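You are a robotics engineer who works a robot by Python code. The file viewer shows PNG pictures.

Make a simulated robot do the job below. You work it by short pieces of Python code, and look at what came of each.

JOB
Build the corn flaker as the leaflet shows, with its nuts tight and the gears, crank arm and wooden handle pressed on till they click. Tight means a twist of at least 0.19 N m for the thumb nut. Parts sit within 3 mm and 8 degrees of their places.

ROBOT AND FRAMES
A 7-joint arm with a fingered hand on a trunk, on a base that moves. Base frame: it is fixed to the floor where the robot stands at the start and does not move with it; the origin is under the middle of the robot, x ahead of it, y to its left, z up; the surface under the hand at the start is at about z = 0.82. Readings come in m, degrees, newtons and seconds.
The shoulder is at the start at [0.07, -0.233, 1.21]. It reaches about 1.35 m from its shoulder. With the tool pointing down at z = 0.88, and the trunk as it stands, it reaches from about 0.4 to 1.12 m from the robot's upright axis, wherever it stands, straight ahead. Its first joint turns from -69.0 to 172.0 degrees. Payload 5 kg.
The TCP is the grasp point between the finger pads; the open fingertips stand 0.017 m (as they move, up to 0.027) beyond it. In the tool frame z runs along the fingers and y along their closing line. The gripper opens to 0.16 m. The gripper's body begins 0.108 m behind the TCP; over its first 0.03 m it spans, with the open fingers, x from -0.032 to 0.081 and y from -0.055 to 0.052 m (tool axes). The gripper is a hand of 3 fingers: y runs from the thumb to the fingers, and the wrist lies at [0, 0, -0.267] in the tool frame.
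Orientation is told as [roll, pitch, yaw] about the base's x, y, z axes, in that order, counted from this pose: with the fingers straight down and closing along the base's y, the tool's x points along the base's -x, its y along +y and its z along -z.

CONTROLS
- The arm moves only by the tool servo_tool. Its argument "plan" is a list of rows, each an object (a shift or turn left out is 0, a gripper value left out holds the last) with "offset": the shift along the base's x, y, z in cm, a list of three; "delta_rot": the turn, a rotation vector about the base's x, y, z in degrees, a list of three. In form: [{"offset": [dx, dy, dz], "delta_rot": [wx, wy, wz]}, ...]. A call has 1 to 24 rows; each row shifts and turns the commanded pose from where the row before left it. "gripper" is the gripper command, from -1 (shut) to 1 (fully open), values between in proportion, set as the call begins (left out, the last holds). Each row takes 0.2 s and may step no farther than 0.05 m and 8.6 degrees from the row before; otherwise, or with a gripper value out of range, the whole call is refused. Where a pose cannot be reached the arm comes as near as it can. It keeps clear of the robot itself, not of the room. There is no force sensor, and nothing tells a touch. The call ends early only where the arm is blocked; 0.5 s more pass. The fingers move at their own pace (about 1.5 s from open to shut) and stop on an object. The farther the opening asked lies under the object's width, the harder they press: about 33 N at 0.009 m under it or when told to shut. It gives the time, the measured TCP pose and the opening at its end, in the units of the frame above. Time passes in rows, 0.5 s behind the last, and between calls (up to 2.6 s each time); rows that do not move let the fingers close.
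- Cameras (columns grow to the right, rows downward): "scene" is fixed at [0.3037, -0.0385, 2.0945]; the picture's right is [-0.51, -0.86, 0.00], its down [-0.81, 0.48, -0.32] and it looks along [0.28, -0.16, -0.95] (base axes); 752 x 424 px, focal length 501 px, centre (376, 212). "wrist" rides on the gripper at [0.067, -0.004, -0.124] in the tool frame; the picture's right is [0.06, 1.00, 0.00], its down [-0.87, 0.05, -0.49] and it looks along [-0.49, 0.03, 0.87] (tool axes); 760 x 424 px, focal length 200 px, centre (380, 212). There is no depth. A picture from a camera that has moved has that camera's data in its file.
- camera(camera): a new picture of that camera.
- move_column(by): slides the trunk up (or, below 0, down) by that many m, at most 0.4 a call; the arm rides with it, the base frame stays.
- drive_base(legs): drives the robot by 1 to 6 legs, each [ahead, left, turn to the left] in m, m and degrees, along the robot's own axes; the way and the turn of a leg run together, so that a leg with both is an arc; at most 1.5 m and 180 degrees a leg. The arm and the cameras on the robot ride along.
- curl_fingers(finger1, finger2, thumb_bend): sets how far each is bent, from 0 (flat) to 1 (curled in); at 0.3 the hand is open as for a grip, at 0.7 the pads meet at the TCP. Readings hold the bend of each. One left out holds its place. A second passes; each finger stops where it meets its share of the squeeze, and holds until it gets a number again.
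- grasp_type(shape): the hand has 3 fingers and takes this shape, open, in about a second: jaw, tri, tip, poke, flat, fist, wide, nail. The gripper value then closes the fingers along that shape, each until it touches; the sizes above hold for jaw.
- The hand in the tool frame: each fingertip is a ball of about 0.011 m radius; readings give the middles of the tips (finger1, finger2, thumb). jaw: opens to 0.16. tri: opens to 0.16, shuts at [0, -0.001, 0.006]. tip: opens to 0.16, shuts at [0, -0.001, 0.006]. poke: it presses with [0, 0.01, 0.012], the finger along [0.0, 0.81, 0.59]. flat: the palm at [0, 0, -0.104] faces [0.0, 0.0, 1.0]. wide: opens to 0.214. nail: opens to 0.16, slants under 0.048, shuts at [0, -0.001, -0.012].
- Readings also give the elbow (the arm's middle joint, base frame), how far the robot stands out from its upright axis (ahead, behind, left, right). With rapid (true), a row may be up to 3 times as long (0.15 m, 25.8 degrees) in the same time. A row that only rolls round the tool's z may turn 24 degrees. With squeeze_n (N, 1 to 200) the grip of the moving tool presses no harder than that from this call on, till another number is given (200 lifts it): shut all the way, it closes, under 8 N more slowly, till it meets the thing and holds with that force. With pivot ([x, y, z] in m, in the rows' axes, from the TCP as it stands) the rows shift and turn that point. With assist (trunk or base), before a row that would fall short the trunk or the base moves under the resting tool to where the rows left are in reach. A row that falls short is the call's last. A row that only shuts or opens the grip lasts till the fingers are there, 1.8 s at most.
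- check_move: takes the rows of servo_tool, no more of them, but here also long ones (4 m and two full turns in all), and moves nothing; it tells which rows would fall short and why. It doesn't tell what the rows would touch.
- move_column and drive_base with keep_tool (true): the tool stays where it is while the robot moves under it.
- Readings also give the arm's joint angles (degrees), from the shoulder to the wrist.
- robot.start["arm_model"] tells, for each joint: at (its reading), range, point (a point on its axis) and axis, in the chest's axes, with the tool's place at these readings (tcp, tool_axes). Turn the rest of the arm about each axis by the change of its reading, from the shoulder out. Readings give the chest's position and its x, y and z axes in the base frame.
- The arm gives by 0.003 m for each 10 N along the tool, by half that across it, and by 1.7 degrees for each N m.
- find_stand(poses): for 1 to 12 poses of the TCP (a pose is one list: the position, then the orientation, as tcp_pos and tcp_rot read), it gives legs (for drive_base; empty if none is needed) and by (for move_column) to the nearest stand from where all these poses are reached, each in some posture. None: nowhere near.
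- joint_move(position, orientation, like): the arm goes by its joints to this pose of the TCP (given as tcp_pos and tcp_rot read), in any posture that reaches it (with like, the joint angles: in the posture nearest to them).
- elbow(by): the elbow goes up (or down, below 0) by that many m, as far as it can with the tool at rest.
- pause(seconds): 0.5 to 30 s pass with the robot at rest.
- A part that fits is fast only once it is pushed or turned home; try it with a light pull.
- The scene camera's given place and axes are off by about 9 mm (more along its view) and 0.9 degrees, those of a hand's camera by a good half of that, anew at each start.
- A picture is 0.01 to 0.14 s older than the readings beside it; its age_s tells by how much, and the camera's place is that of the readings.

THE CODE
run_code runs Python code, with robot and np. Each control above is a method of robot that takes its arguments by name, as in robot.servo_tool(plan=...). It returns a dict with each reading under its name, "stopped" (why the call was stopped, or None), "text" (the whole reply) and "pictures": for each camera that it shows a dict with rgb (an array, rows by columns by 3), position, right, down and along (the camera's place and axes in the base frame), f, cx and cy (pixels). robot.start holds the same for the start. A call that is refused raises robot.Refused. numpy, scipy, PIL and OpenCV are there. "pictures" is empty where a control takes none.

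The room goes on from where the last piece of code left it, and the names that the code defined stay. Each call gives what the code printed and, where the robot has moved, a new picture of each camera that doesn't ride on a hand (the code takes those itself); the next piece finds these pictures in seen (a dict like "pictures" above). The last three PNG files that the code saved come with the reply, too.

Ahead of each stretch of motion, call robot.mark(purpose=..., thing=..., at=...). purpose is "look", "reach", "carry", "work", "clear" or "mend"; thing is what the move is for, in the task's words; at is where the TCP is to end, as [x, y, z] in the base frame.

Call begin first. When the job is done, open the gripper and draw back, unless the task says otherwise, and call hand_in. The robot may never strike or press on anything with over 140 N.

Request:
begin()

```text
The code runs in /workdir/runs/start0.
clock: 0.0
tcp_pos: [0.6482, -0.4706, 1.133]
tcp_rot: [0.1, 0.1, 0.1]
grip_width: 0.1599
shape: jaw
bend: [0.3, 0.3, 0.3]
fingertips: [[0.0158, 0.0905, 0.0072], [-0.0156, 0.0894, 0.0068], [0.0001, -0.0923, 0.0046]]
joint angles: [-19.1, 135.9, 21.3, 111.4, -67.2, 37.2, 45.9]
elbow: [0.2382, -0.6149, 1.5878]
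trunk travel left (down, up): [-0.6, 0.34]
robot x, y, heading: [-0.0018, 0.0006, -0.1]
stands out: [0.713, 0.28, 0.28, 0.723]
chest position: [0.0033, -0.0059, 1.2101]
chest axes: [[1.0, 0.0, -0.0031], [0.0, 1.0, 0.0049], [0.0031, -0.0049, 1.0]]
at 0 s; pictures: scene
```

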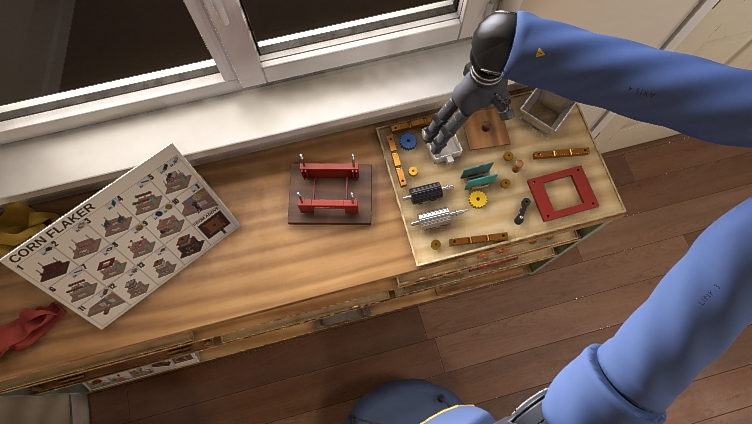

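```python
import os
from PIL import Image
print(robot.start.keys())
print(robot.start['arm_model'])
s=robot.camera(camera='scene'); w=robot.camera(camera='wrist')
print(s['text']); print(w['text'])
S=s['pictures']['scene']; W=w['pictures']['wrist']
print({k:v for k,v in S.items() if k!='rgb'}); print({k:v for k,v in W.items() if k!='rgb'})
def crop(p,box,scale,name):
    im=Image.fromarray(p['rgb'] if isinstance(p,dict) else p).crop(box)
    im=im.resize((int(im.width*scale),int(im.height*scale)),Image.LANCZOS); im.save(name)
crop(S,(0,135,250,335),5,'a.png'); crop(S,(370,80,630,270),5,'b.png'); crop(W,(0,0,760,424),2,'c.png')
```

```text
dict_keys(['stopped', 'text', 'clock', 'tcp_pos', 'tcp_rot', 'grip_width', 'shape', 'bend', 'fingertips', 'joint angles', 'elbow', 'trunk travel left (down, up)', 'robot x, y, heading', 'stands out', 'chest position', 'chest axes', 'pictures', 'arm_model'])
{'at': [-19.09, 135.92, 21.31, 111.44, -67.15, 37.19, 45.91], 'range': [[-66.0, 170.0], [-23.0, 147.0], [-147.0, 147.0], [2.0, 144.0], [-84.0, 84.0], [-115.0, 115.0], [-172.0, 172.0]], 'point': [[0.0662, -0.1393, 0.0014], [0.0662, -0.2273, 0.0019], [0.1054, -0.3439, 0.117], [0.2333, -0.6062, 0.3831], [0.5989, -0.4166, 0.2749], [0.6402, -0.4569, 0.2004], [0.6405, -0.4574, 0.1454]], 'axis': [[0.0, -1.0, 0.0049], [-0.946, 0.0016, 0.3241], [0.2328, -0.6923, 0.6831], [-0.1338, 0.6729, 0.7275], [0.5688, -0.549, 0.6124], [0.6959, 0.7181, -0.0026], [0.0053, -0.0087, -0.9999]], 'slides': [False, False, False, False, False, False, False], 'tcp': [0.6416, -0.4592, -0.0663], 'tool_axes': [[-1.0, 0.0002, -0.0053], [0.0002, 1.0, -0.0087], [0.0053, -0.0087, -0.9999]]}
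taken
taken
{'position': array([ 0.3037, -0.0385,  2.0945]), 'right': array([-0.5107, -0.8598,  0.    ]), 'down': array([-0.8146,  0.4839, -0.3199]), 'along': array([ 0.275 , -0.1634, -0.9474]), 'f': 500.9, 'cx': 376.0, 'cy': 212.0, 'age_s': 0.075}
{'position': array([ 0.5828, -0.4753,  1.2592]), 'right': array([-0.0604,  0.9982,  0.0011]), 'down': array([0.8697, 0.0521, 0.4908]), 'along': array([ 0.4899,  0.0307, -0.8712]), 'f': 200.0, 'cx': 380.0, 'cy': 212.0, 'age_s': 0.035}
at 0 s; pictures: a.png, b.png, c.png
```

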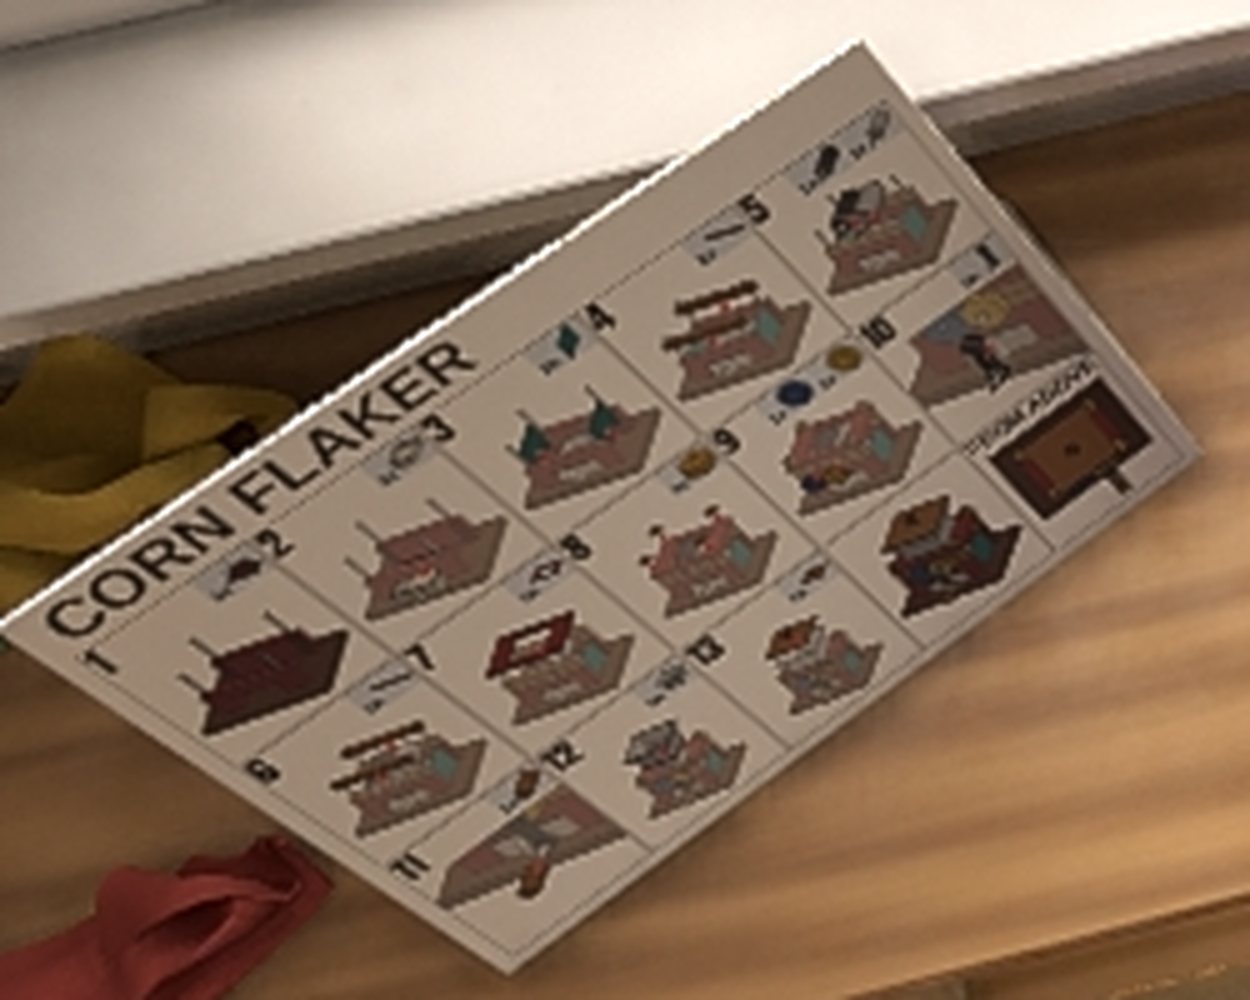

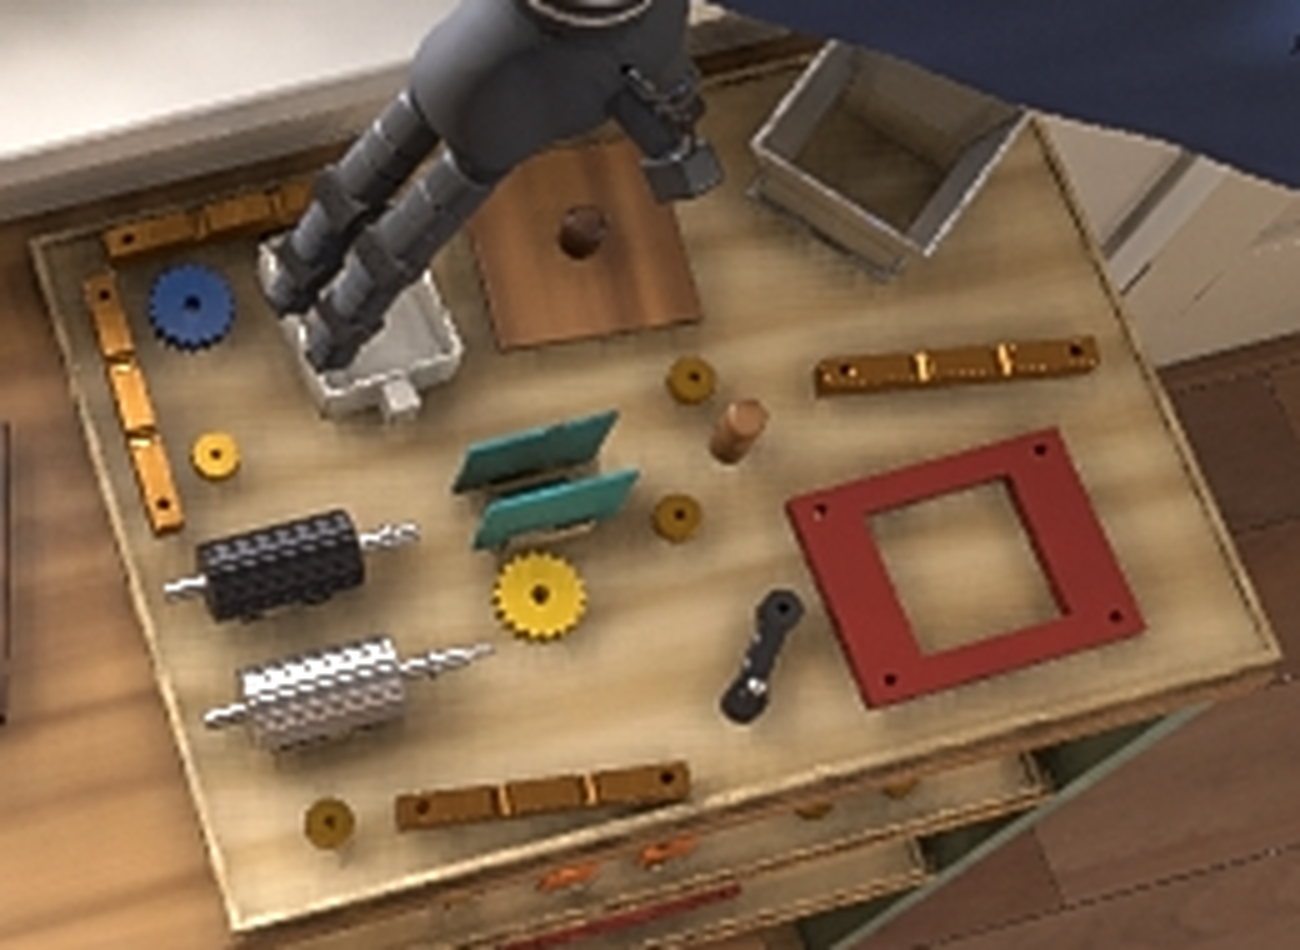

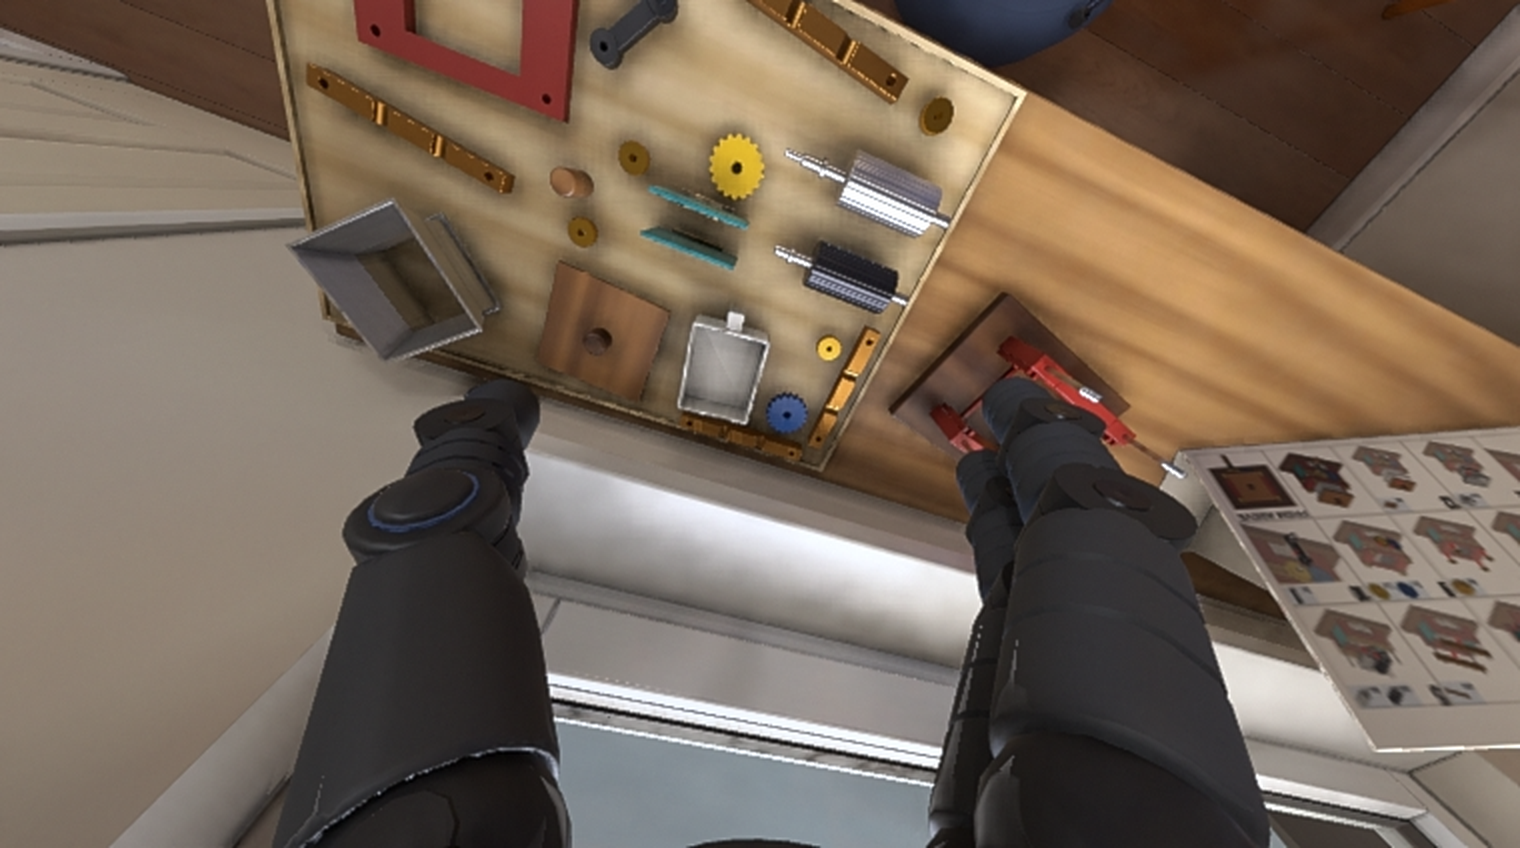

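```python
import cv2, time
from scipy.spatial.transform import Rotation as Rot
def ray(p,u,v):
    d=p['along']+p['right']*(u-p['cx'])/p['f']+p['down']*(v-p['cy'])/p['f']
    return d
def px2w(p,u,v,z):
    d=ray(p,u,v); t=(z-p['position'][2])/d[2]; return p['position']+t*d
def w2px(p,X):
    X=np.asarray(X,float)-p['position']
    zz=X@p['along']
    return np.stack([p['cx']+p['f']*(X@p['right'])/zz, p['cy']+p['f']*(X@p['down'])/zz],-1)
def avg(cam,n=8):
    ps=[robot.camera(camera=cam)['pictures'][cam] for i in range(n)]
    p=dict(ps[-1]); p['rgb']=np.clip(np.mean([q['rgb'].astype(float) for q in ps],0)+0.5,0,255).astype(np.uint8); return p
t0=time.time()
S0=avg('scene',12); W0=avg('wrist',12)
print(time.time()-t0)
print(robot.camera(camera='scene').get('clock'))
for n,(u,v) in dict(base=(330,194),tray1=(376,128),tray2=(416,266),tray3=(626,212),tray4=(574,102),leafBL=(102,329),leafBR=(241,226),leafTL=(0,260),leafTR=(172,143)).items():
    print(n,px2w(S0,u,v,0.82).round(3))
src=np.float32([[0,260],[172.5,143],[241,226],[102,329.5]]); dst=np.float32([[0,0],[1500,0],[1500,1000],[0,1000]])
H=cv2.getPerspectiveTransform(src,dst)
im=cv2.warpPerspective(S0['rgb'],H,(1500,1000),flags=cv2.INTER_LANCZOS4)
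im=np.clip(im.astype(float)*1.5,0,255).astype(np.uint8)
Image.fromarray(im).save('a.png')
crop(S0,(275,140,385,240),10,'b.png')
```

```text
16.95141863822937
None
base [ 0.782 -0.177  0.82 ]
tray1 [ 0.891 -0.387  0.82 ]
tray2 [ 0.494 -0.272  0.82 ]
tray3 [ 0.331 -0.836  0.82 ]
tray4 [ 0.67  -0.924  0.82 ]
leafBL [0.758 0.485 0.82 ]
leafBR [0.823 0.071 0.82 ]
leafTL [1.06 0.65 0.82]
leafTR [1.143 0.131 0.82 ]
at 0 s; pictures: a.png, b.png
```

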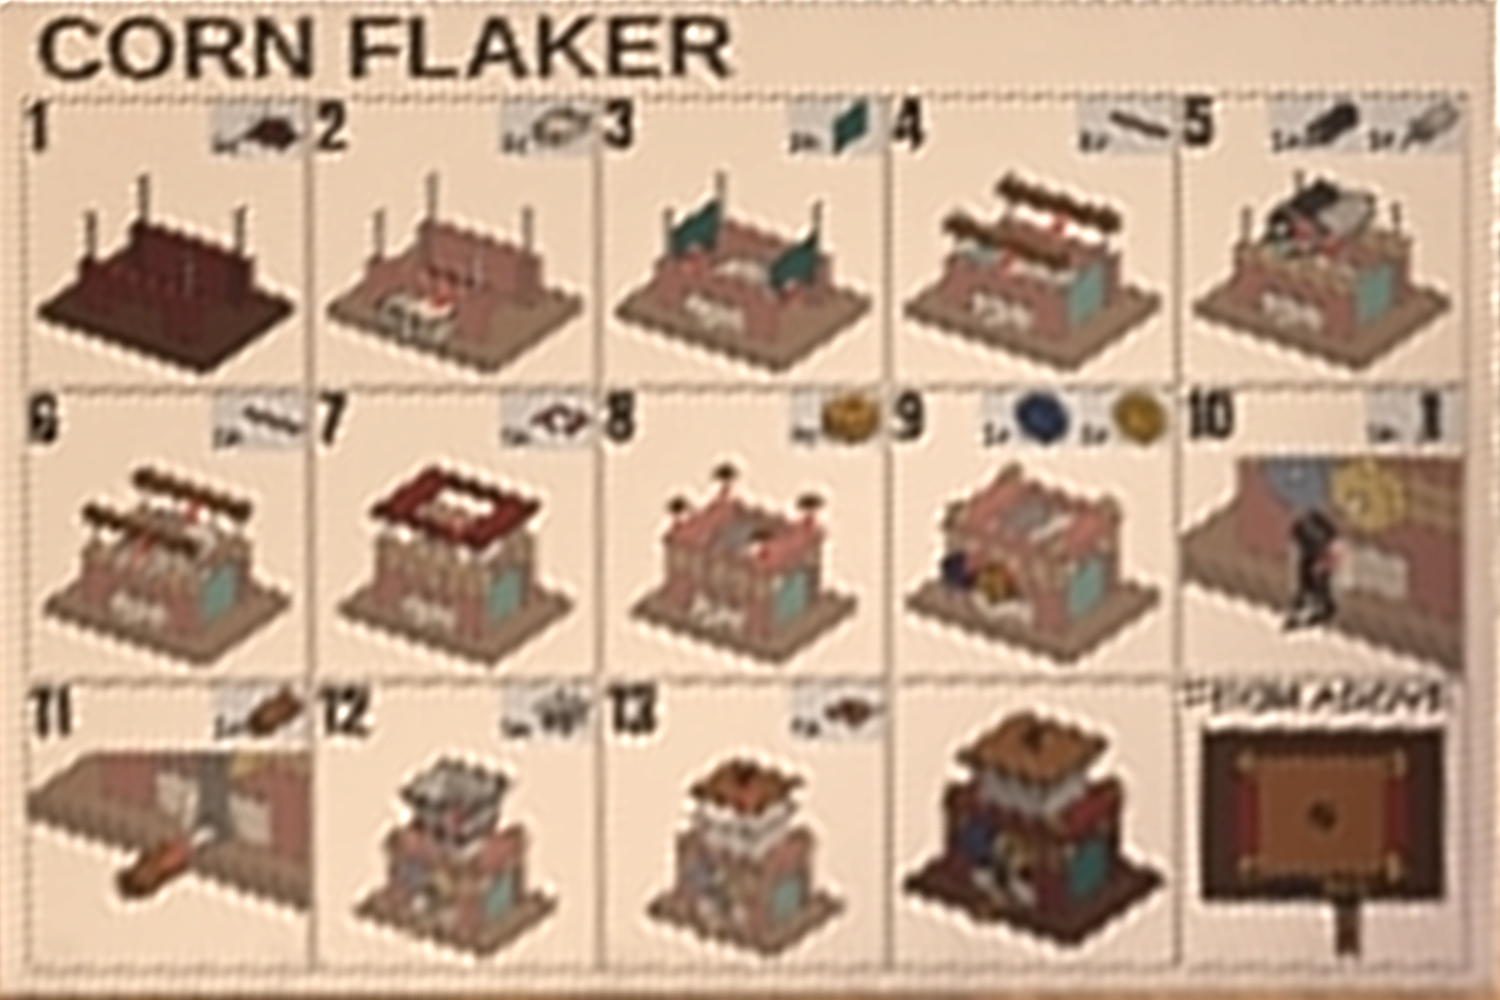

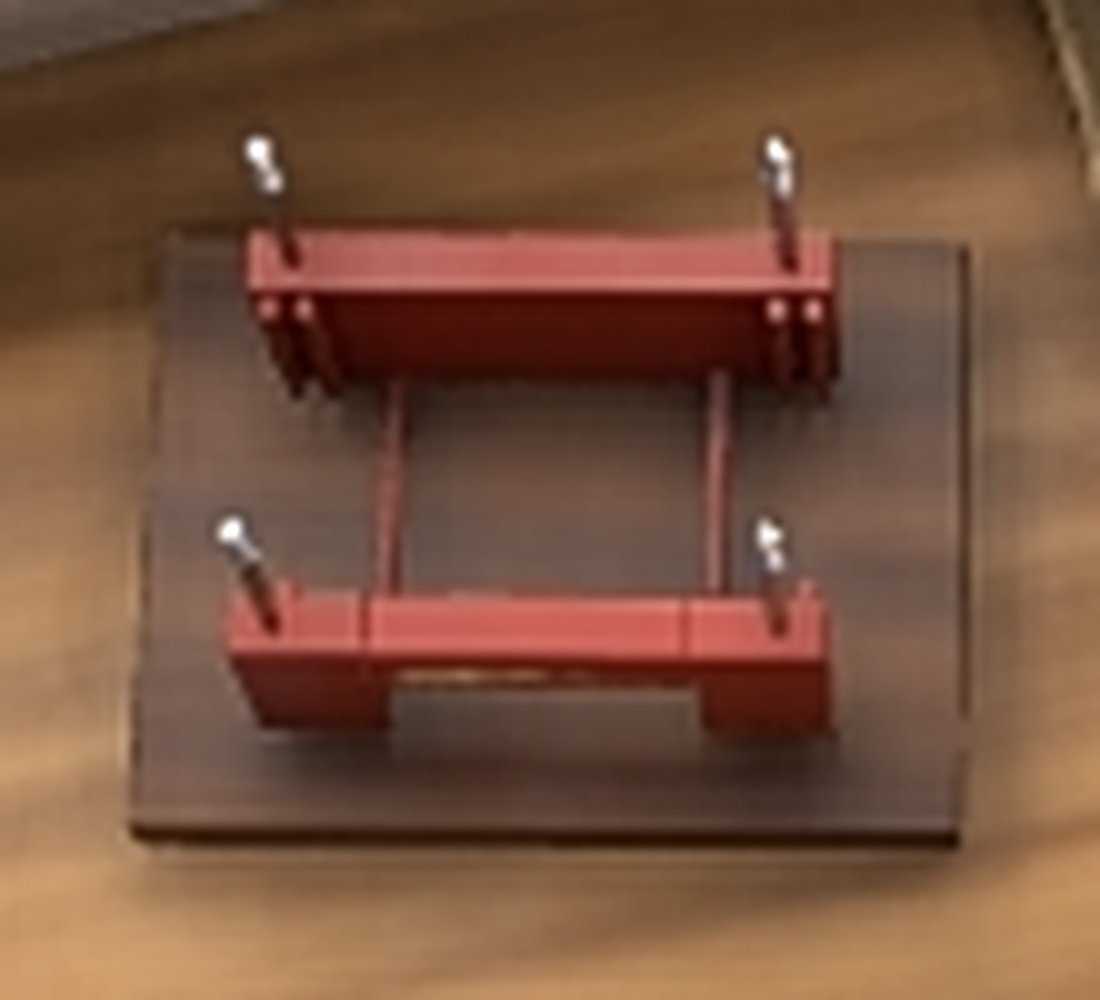

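```python
from scipy.optimize import least_squares
uv=np.array([[0,260],[172.5,143],[241,226],[102,329.5]])
def leaf(x):
    c=x[:3]; yaw,tilt,w,h=x[3:]
    r=np.array([np.sin(yaw),-np.cos(yaw),0]); f=np.array([np.cos(yaw),np.sin(yaw),0]); up=f*np.cos(tilt)+np.array([0,0,1])*np.sin(tilt)
    return np.array([c-r*w/2+up*h,c+r*w/2+up*h,c+r*w/2,c-r*w/2])
res=least_squares(lambda x:np.r_[(w2px(S0,leaf(x))-uv).ravel(),100*(x[2]-0.825)],[0.79,0.28,0.825,0.15,0.5,0.42,0.3])
print(res.x,np.degrees(res.x[3:5]),res.fun); print(leaf(res.x))
crop(W0,(130,0,330,200),6,'a.png'); crop(W0,(310,0,530,240),5,'b.png'); crop(W0,(580,200,760,390),6,'c.png')
```

```text
[0.78795134 0.27706384 0.825      0.15911999 1.04622182 0.41797102
 0.29943373] [ 9.11690371 59.94409471] [ 4.27833869e-02  7.98791512e-02  9.62412392e-02 -1.99157820e-01
 -1.64824604e-01  1.60337623e-01 -4.07074873e-03 -2.49412919e-02
 -5.19986276e-09]
[[0.90291298 0.50717188 1.08417101]
 [0.96914023 0.09448104 1.08417101]
 [0.82106496 0.07071842 0.825     ]
 [0.75483771 0.48340926 0.825     ]]
at 0 s; pictures: a.png, b.png, c.png
```

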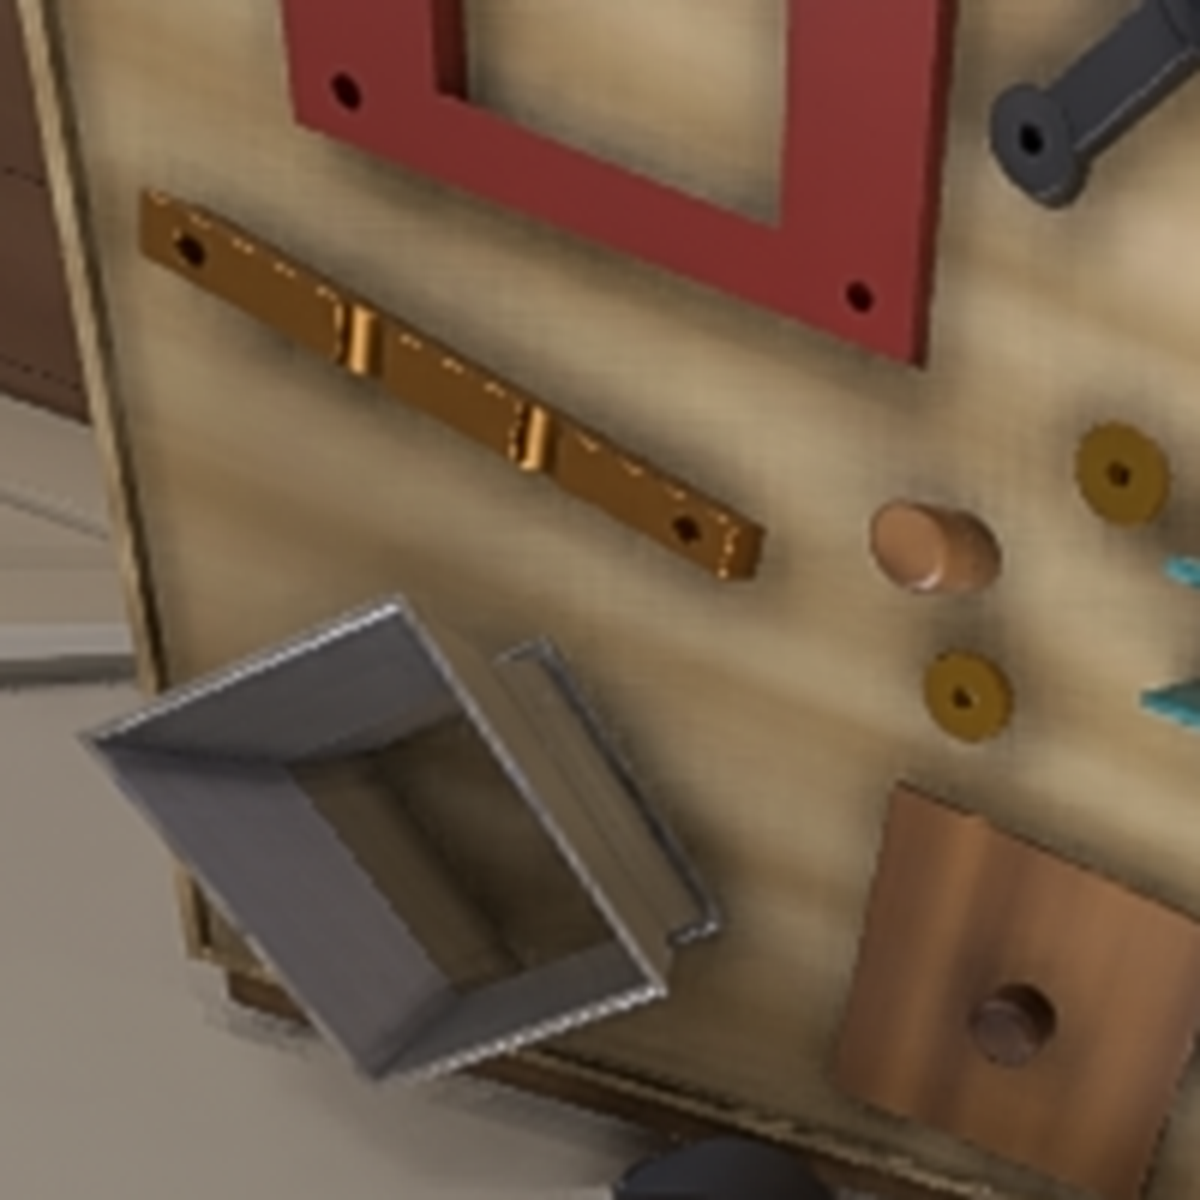

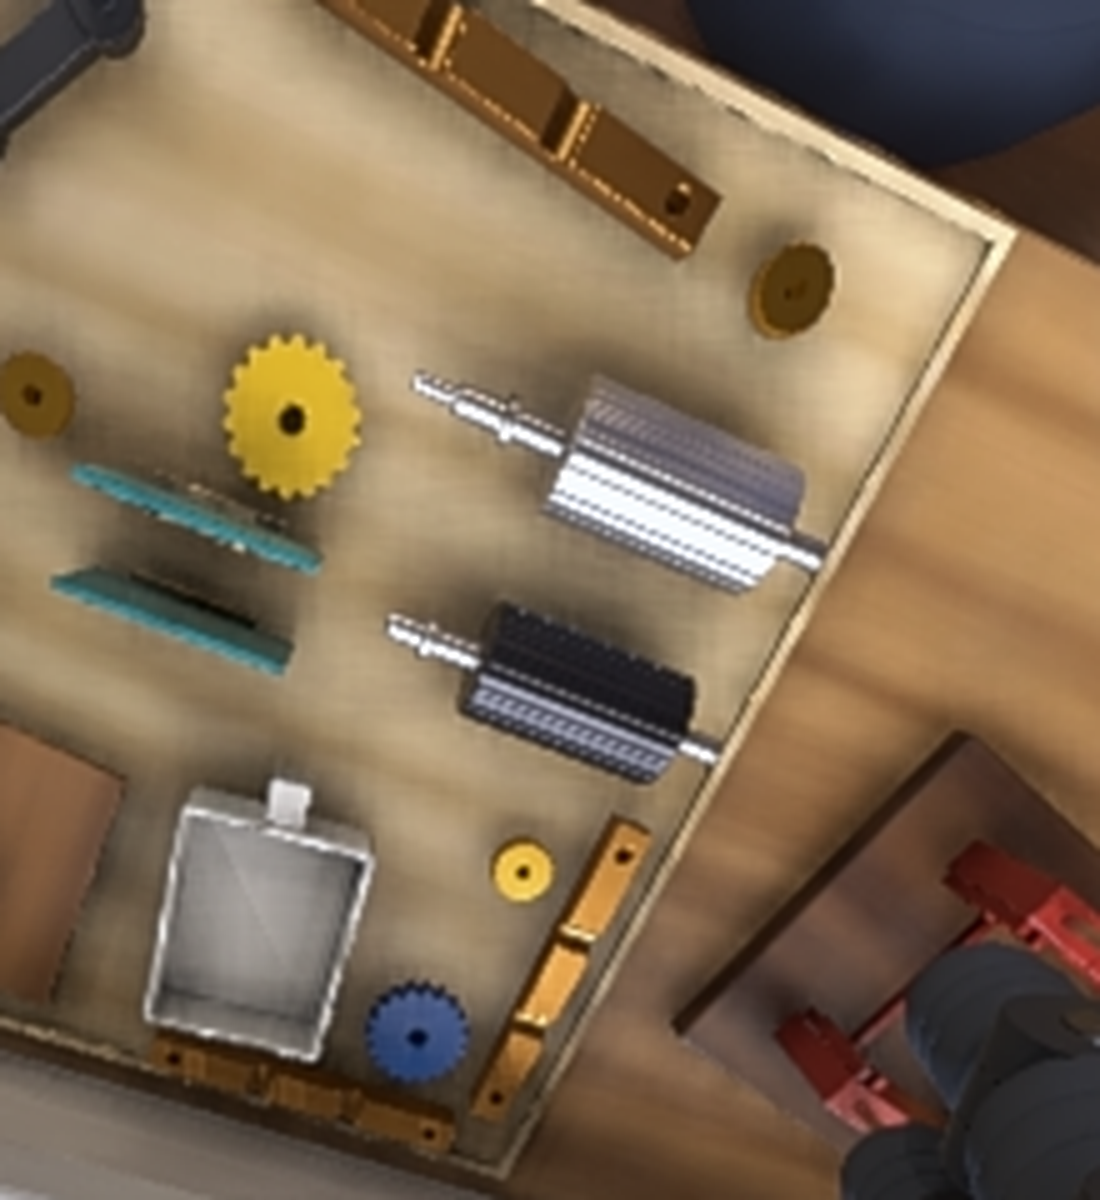

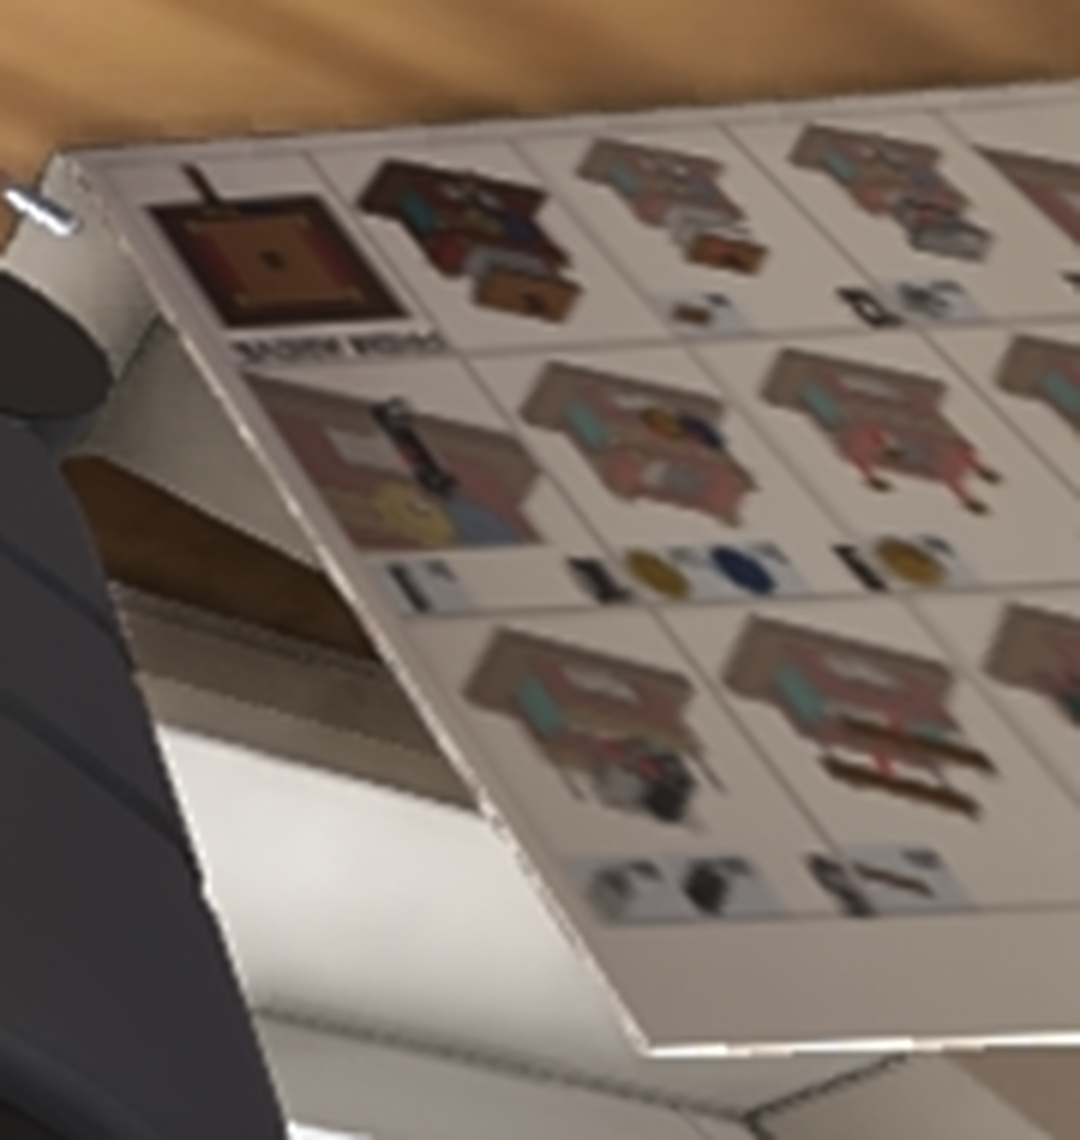

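```python
R0=np.diag([-1.,1,-1])
def RPY(r,p,y): return Rot.from_euler('xyz',[r,p,y],degrees=True).as_matrix()@R0
def toRPY(R): return Rot.from_matrix(R@R0.T).as_euler('xyz',degrees=True)
def Rz(a): return Rot.from_euler('z',a,degrees=True).as_matrix()
def Rax(ax,a): ax=np.asarray(ax,float); return Rot.from_rotvec(ax/np.linalg.norm(ax)*np.radians(a)).as_matrix()
def rv(R): return np.degrees(Rot.from_matrix(R).as_rotvec())
class G: pass
g=G(); g.last=robot.start; g.p=np.array(robot.start['tcp_pos']); g.R=RPY(0,0,0); g.pics={}; g.log=[]
def meas(r=None):
    r=r or g.last; return np.array(r['tcp_pos']),RPY(*r['tcp_rot'])
def path(wps,v=0.04,w=7.5,p0=None,R0_=None,ease=True,nmin=1):
    """rows through waypoints [(p,R),...]; v m per row, w deg per row at most"""
    P=[g.p if p0 is None else np.array(p0,float)]; Rs=[g.R if R0_ is None else R0_]
    for p,R in wps:
        P.append(P[-1] if p is None else np.array(p,float)); Rs.append(Rs[-1] if R is None else R)
    vs=v if np.ndim(v) else [v]*len(wps)
    rows=[]
    for i in range(len(wps)):
        dp=P[i+1]-P[i]; dr=rv(Rs[i+1]@Rs[i].T)
        L=max(np.linalg.norm(dp)/vs[i],np.linalg.norm(dr)/w)
        first=ease and i==0 and L>2.5; lastw=ease and i==len(wps)-1 and L>2.5
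        n=max(nmin,int(np.ceil(L+0.5*first+0.5*lastw-1e-6)))
        wt=np.ones(n)
        if first: wt[0]=0.5
        if lastw: wt[-1]=0.5
        wt/=wt.sum()
        for a in wt: rows.append({'offset':[float(x) for x in dp*a*100],'delta_rot':[float(x) for x in dr*a]})
    return rows,P[-1],Rs[-1]
def show(r):
    p,R=meas(r)
    print('t',r['clock'],'stop',r['stopped'],'tcp',r['tcp_pos'],r['tcp_rot'],'w',r['grip_width'],'| err mm',((p-g.p)*1000).round(1),'deg',rv(R@g.R.T).round(2),'| q',r['joint angles'])
def send(rows,quiet=False,**kw):
    n=len(rows); k=int(np.ceil(n/24)); sz=int(np.ceil(n/k))
    for i in range(0,n,sz):
        ch=rows[i:i+sz]
        r=robot.servo_tool(plan=ch,**kw); g.last=r
        for row in ch:
            g.p=g.p+np.array(row.get('offset',[0,0,0]))/100; g.R=Rot.from_rotvec(np.radians(row.get('delta_rot',[0,0,0]))).as_matrix()@g.R
        g.log.append((g.p.copy(),g.R.copy(),{k_:v_ for k_,v_ in r.items() if k_!='pictures'}))
        if r['stopped']:
            show(r); print(r['text']); raise RuntimeError('stopped')
    if not quiet: show(r)
    return r
def go(wps,v=0.04,w=7.5,ease=True,nmin=1,**kw):
    rows,p,R=path(wps,v,w,ease=ease,nmin=nmin); return send(rows,**kw)
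def chk(wps):
    P=g.p;R=g.R;rows=[]
    for p,Rn in wps:
        p=P if p is None else np.array(p,float); Rn=R if Rn is None else Rn
        rows.append({'offset':[float(x) for x in (p-P)*100],'delta_rot':[float(x) for x in rv(Rn@R.T)]}); P=p;R=Rn
    r=robot.check_move(plan=rows); print(r['text']); return r
def snap(name,n=3,cam='wrist'):
    p=avg(cam,n); p['tcp'],p['R']=meas(); p['cmd']=(g.p.copy(),g.R.copy()); p['tips']=np.array(g.last['fingertips']); p['cam']=cam; g.pics[name]=p; return p
def mark(purpose,thing,at): robot.mark(purpose=purpose,thing=thing,at=[float(round(x,4)) for x in at])
for nm,p,cam in (('W0',W0,'wrist'),('S0',S0,'scene')):
    p['tcp'],p['R']=meas(); p['cmd']=(g.p.copy(),g.R.copy()); p['tips']=np.array(g.last['fingertips']); p['cam']=cam; g.pics[nm]=p
pm,Rm=meas()
print('cam in tool',Rm.T@(W0['position']-pm),Rm.T@W0['right'],Rm.T@W0['down'],Rm.T@W0['along'])
CAM=np.array([0.067,-0.004,-0.124])
lx=res.x; lyaw,ltilt=lx[3],lx[4]
lf=np.array([np.cos(lyaw),np.sin(lyaw),0]); lup=lf*np.cos(ltilt)+np.array([0,0,1])*np.sin(ltilt); ln=-lf*np.sin(ltilt)+np.array([0,0,1])*np.cos(ltilt)
RL=RPY(0,-55,np.degrees(lyaw)); print(RL[:,2],-ln)
def leafpose(h,d=0.178):
    c=lx[:3]+lup*h+ln*d; return c-RL@CAM
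for h in (0.23,0.14,0.05): print(leafpose(h), (leafpose(h)-lx[:3])@ln)
A=(np.array([0.68,-0.15,1.05]),RPY(0,-25,-12))
chk([A,(leafpose(0.23,0.24),RL),(leafpose(0.23),RL),(leafpose(0.06),RL)])
```

```text
cam in tool [ 0.06562826 -0.00436578 -0.12609346] [5.86595518e-02 9.98304118e-01 7.44748290e-04] [-0.86893168  0.05144119 -0.49222829] [-0.49147262  0.02832584  0.87039431]
[ 0.80880378  0.12979413 -0.57357644] [ 0.85460288  0.13714381 -0.50084477]
[0.8871731  0.29703779 1.09698362] 0.04868706445167816
[0.84266651 0.28989553 1.01908528] 0.04868706445167815
[0.79815992 0.28275326 0.94118693] 0.04868706445167817
would fall short: row 2, 3, 4 (row 2: joint 2, 5 at its end (1 is at the shoulder); short by 0.438 m and 34.0 degrees; another posture of the arm reaches the last pose; with assist the robot looks for a place from which the rows are in reach)
fingertips at the last pose, as now bent (base frame): [[0.785, 0.373, 0.936], [0.802, 0.376, 0.961], [0.821, 0.195, 0.95]]
at 0 s; pictures: scene
```

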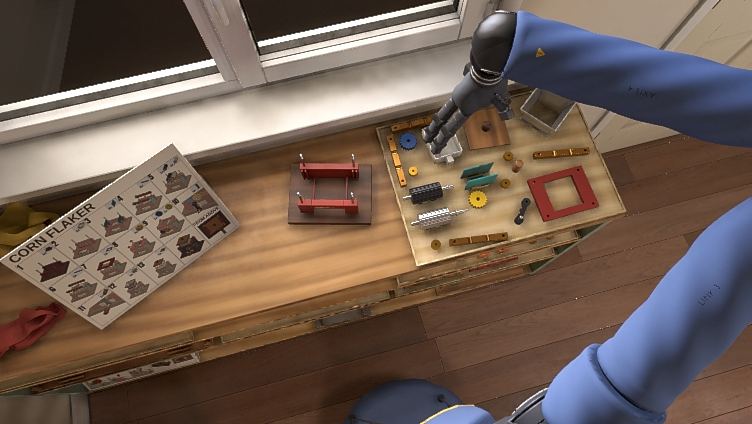

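```python
AM=robot.start['arm_model']
q_at=np.array(AM['at']); qr=np.array(AM['range']); JP=np.array(AM['point']); JA=np.array(AM['axis']); JA/=np.linalg.norm(JA,axis=1)[:,None]
T_p=np.array(AM['tcp']); T_R=np.array(AM['tool_axes']).T
u_,_,vt_=np.linalg.svd(T_R); T_R=u_@vt_
def rod(a,t):
    K=np.array([[0,-a[2],a[1]],[a[2],0,-a[0]],[-a[1],a[0],0]]); return np.eye(3)+np.sin(t)*K+(1-np.cos(t))*K@K
def chest(r=None):
    r=r or g.last; return np.array(r['chest position']),np.array(r['chest axes']).T
def fk(q,ch=None):
    cp,cR=ch or chest()
    R=cR.copy(); t=cp.copy(); pts=[];axs=[]
    for i in range(7):
        pts.append(R@JP[i]+t); axs.append(R@JA[i])
        Ri=rod(JA[i],np.radians(q[i]-q_at[i])); t=t+R@(JP[i]-Ri@JP[i]); R=R@Ri
    return R@T_p+t,R@T_R,np.array(pts),np.array(axs)
def ik(p,R,q0,ch=None,iters=60,center=0.0):
    q=np.array(q0,float); mid=qr.mean(1); half=(qr[:,1]-qr[:,0])/2
    for it in range(iters):
        pp,RR,pts,axs=fk(q,ch)
        e=np.r_[p-pp,0.3*Rot.from_matrix(R@RR.T).as_rotvec()]
        J=np.vstack([np.cross(axs,pp-pts).T,0.3*axs.T])
        free=np.ones(7)
        for k in range(3):
            Jf=J*free; Ji=Jf.T@np.linalg.inv(Jf@Jf.T+1e-5*np.eye(6))
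            dq=Ji@e
            if center: dq+= (np.eye(7)-Ji@Jf)@(-center*free*((q-mid)/half)**5)
            qn=q+np.degrees(dq); bad=((qn>qr[:,1])&(q>=qr[:,1]-1e-6))|((qn<qr[:,0])&(q<=qr[:,0]+1e-6))
            if not bad.any(): break
            free[bad]=0
        m=np.abs(dq).max()
        if m>0.3: dq*=0.3/m
        q=np.clip(q+np.degrees(dq),qr[:,0],qr[:,1])
        if m<1e-4: break
    pp,RR,pts,axs=fk(q,ch)
    return q,np.linalg.norm(p-pp),np.linalg.norm(rv(R@RR.T))
print(fk(q_at)[:3])
rng=np.random.default_rng(0)
def sols(p,R,ch=None,n=25):
    out=[]
    for i in range(n):
        q,e,a=ik(np.array(p,float),R,rng.uniform(qr[:,0],qr[:,1]),ch,iters=80,center=0.15)
        if e<0.003 and a<1 and not any(np.abs(q-o).max()<12 for o in out): out.append(q)
    for q in out: print('   ',q.round(0),'margin',np.minimum(q-qr[:,0],qr[:,1]-q).min().round(0),'elbow',fk(q,ch)[2][3].round(2))
    return out
print('leaf'); sols(leafpose(0.14),RL)
print('frame down'); sols([0.78,-0.18,0.95],RPY(0,0,-31))
print('frame horiz'); sols([0.72,-0.14,0.91],RPY(0,-90,-31))
print('start'); sols(g.p,g.R)
print('tray near right'); sols([0.42,-0.72,0.84],RPY(0,0,-16))
```

```text
(array([ 0.64469447, -0.46477513,  1.13956096]), array([[-1.00000237e+00,  1.96076823e-04,  2.19928076e-03],
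       [ 2.02908321e-04,  1.00000476e+00, -3.80076762e-03],
       [-2.20003647e-03, -3.80033037e-03, -1.00000717e+00]]), array([[ 0.06950434, -0.14520686,  1.21061221],
       [ 0.06950589, -0.23320931,  1.21068101],
       [ 0.1090627 , -0.3503733 ,  1.32508815],
       [ 0.23778761, -0.61397719,  1.58950639],
       [ 0.60305219, -0.42384701,  1.48110207],
       [ 0.64412124, -0.46378196,  1.40627657],
       [ 0.64425074, -0.46401246,  1.35127319]]))
leaf
    [ 111.   -5. -108.   97.  -70.  -36.   93.] margin 14.0 elbow [ 0.59 -0.15  1.4 ]
frame down
    [-65. 147.  64. 101. -74.  18.  97.] margin 0.0 elbow [ 0.52 -0.51  1.4 ]
    [ 117.   32. -119.  101.  -72.   19.   97.] margin 12.0 elbow [ 0.52 -0.51  1.42]
frame horiz
    [   1.   -9.  -34.  123.   67.  -10. -129.] margin 14.0 elbow [ 0.11 -0.12  0.66]
start
    [ 151.   54. -140.  109.  -84.   31.   42.] margin 0.0 elbow [ 0.26 -0.67  1.5 ]
    [-19. 136.  20. 111. -65.  37.  46.] margin 11.0 elbow [ 0.24 -0.61  1.59]
    [139. -18. 119. 111.  61.  39.  89.] margin 5.0 elbow [ 0.44 -0.09  1.61]
tray near right
    [114.  12. 110. 118.  57.  10.  68.] margin 26.0 elbow [ 0.57 -0.38  1.42]
    [  6. 118. -37. 118. -51.  11.  37.] margin 26.0 elbow [ 0.07 -0.74  1.45]
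at 0 s; pictures: none, as the robot has not moved
```

```python
def mkch(x,y,h,z=1.21): return (np.array([x,y,z]),Rz(h))
def follow(q0,poses,ch,center=0.2,n=8):
    q=np.array(q0,float); out=[]
    p0,R0_,_,_=fk(q,ch)
    for p,R in poses:
        p=np.array(p,float); d=Rot.from_matrix(R@R0_.T).as_rotvec(); worst=0
        for k in range(1,n+1):
            q,e,a=ik(p0+(p-p0)*k/n,Rot.from_rotvec(d*k/n).as_matrix()@R0_,q,ch,iters=12,center=center); worst=max(worst,e+a*0.005)
        out.append((q.copy(),worst,np.minimum(q-qr[:,0],qr[:,1]-q)[:6].min())); p0,R0_=p,R
    return out
t0=time.time()
for z in (1.21,1.0,1.45):
  for (x,y,h) in [(0,0,0),(0,0,-20),(0,0,20),(0,0.25,0),(0,0.25,-20),(-0.15,0.15,0),(-0.15,0.3,-20),(0.1,0.25,0),(0.1,0.1,20)]:
    ch=mkch(x,y,h,z)
    o=follow(q_at,[([0.65,-0.5,0.9],RPY(0,0,0)),([0.42,-0.72,0.85],RPY(0,0,-16)),([0.67,-0.8,0.9],RPY(0,0,-16)),([0.86,-0.45,0.85],RPY(0,0,-16)),([0.78,-0.18,0.92],RPY(0,0,-31)),([0.72,-0.14,0.91],RPY(0,-90,-31))],ch)
    print(z,(x,y,h),[('%.0f'%m if w<0.005 else 'X') for q,w,m in o],o[-1][0].round(0))
print(time.time()-t0)
```

```text
1.21 (0, 0, 0) ['18', '26', '22', '3', '0', 'X'] [-66. 147.  47. 135. -84. -72. 125.]
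1.21 (0, 0, -20) ['0', '21', '2', 'X', 'X', 'X'] [-66. 147.  42. 137.   9. -85.  33.]
1.21 (0, 0, 20) ['24', '15', '28', '24', '15', 'X'] [-55. 147.  23. 138. -84. -58. 149.]
1.21 (0, 0.25, 0) ['23', '32', '6', '5', '8', 'X'] [ -66.  147.   13.  132.   13. -110.   54.]
1.21 (0, 0.25, -20) ['4', '18', 'X', 'X', 'X', 'X'] [-66. 147.  36. 130.  -8. -89.  53.]
1.21 (-0.15, 0.15, 0) ['12', '30', 'X', 'X', 'X', 'X'] [-66. 147.  23. 121.  11. -96.  45.]
1.21 (-0.15, 0.3, -20) ['X', 'X', 'X', 'X', 'X', 'X'] [-66. 147.  33. 115.  14. -71.  34.]
1.21 (0.1, 0.25, 0) ['27', '29', '23', '16', '14', 'X'] [ -66.  146.    9.  141.    5. -115.   64.]
1.21 (0.1, 0.1, 20) ['21', '10', '26', '30', '18', 'X'] [-52. 147.  11. 144. -84. -59. 159.]
1.0 (0, 0, 0) ['12', '16', '12', '1', 'X', 'X'] [-50. 147.  53. 138. -84. -58. 121.]
1.0 (0, 0, -20) ['0', '15', '0', 'X', 'X', 'X'] [-66. 147.  80. 140. -84. -64. 100.]
1.0 (0, 0, 20) ['14', '4', '15', '16', '9', 'X'] [-29. 147.  26. 144. -84. -42. 138.]
1.0 (0, 0.25, 0) ['13', '19', '12', '2', '3', 'X'] [-39. 147.  23. 140. -84. -67. 135.]
1.0 (0, 0.25, -20) ['0', '13', 'X', 'X', 'X', 'X'] [ -66.  147.   47.  131.   22. -101.   14.]
1.0 (-0.15, 0.15, 0) ['6', '18', '6', 'X', 'X', 'X'] [-56. 147.  46. 120. -84. -68. 118.]
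1.0 (-0.15, 0.3, -20) ['X', 'X', 'X', 'X', 'X', 'X'] [-66. 147.  53. 114. -20. -79.  50.]
1.0 (0.1, 0.25, 0) ['15', '16', '15', '10', '9', 'X'] [-35. 147.  20. 144. -84. -65. 138.]
1.0 (0.1, 0.1, 20) ['10', '0', '14', '18', '14', 'X'] [-24. 147.  19. 144. -84. -32. 140.]
1.45 (0, 0, 0) ['3', '37', '10', '15', '15', 'X'] [  92.    1. -147.  104.  -84.  -56.  153.]
1.45 (0, 0, -20) ['X', 'X', 'X', 'X', 'X', 'X'] [-66. 147.  36. 133.  -7. -67.  51.]
1.45 (0, 0, 20) ['33', '35', '41', '12', '12', 'X'] [  90.   32. -147.  113.  -84.  -73.  150.]
1.45 (0, 0.25, 0) ['6', '25', 'X', 'X', 'X', 'X'] [-66. 147.   6. 126.  -6. -89.  79.]
1.45 (0, 0.25, -20) ['X', 'X', 'X', 'X', 'X', 'X'] [-66. 147.  21. 126.  12. -70.  43.]
1.45 (-0.15, 0.15, 0) ['X', 'X', 'X', 'X', 'X', 'X'] [-66. 147.  15. 118.  -1. -75.  65.]
1.45 (-0.15, 0.3, -20) ['X', 'X', 'X', 'X', 'X', 'X'] [-66. 147.  29. 114.  -7. -55.  55.]
1.45 (0.1, 0.25, 0) ['18', '46', '8', '15', '12', 'X'] [  80.   40. -147.  118.  -22. -115.   82.]
1.45 (0.1, 0.1, 20) ['30', '36', '40', '14', '9', 'X'] [  78.   51. -147.  125.   -6. -115.   71.]
16.107250690460205
at 0 s; pictures: none, as the robot has not moved
```

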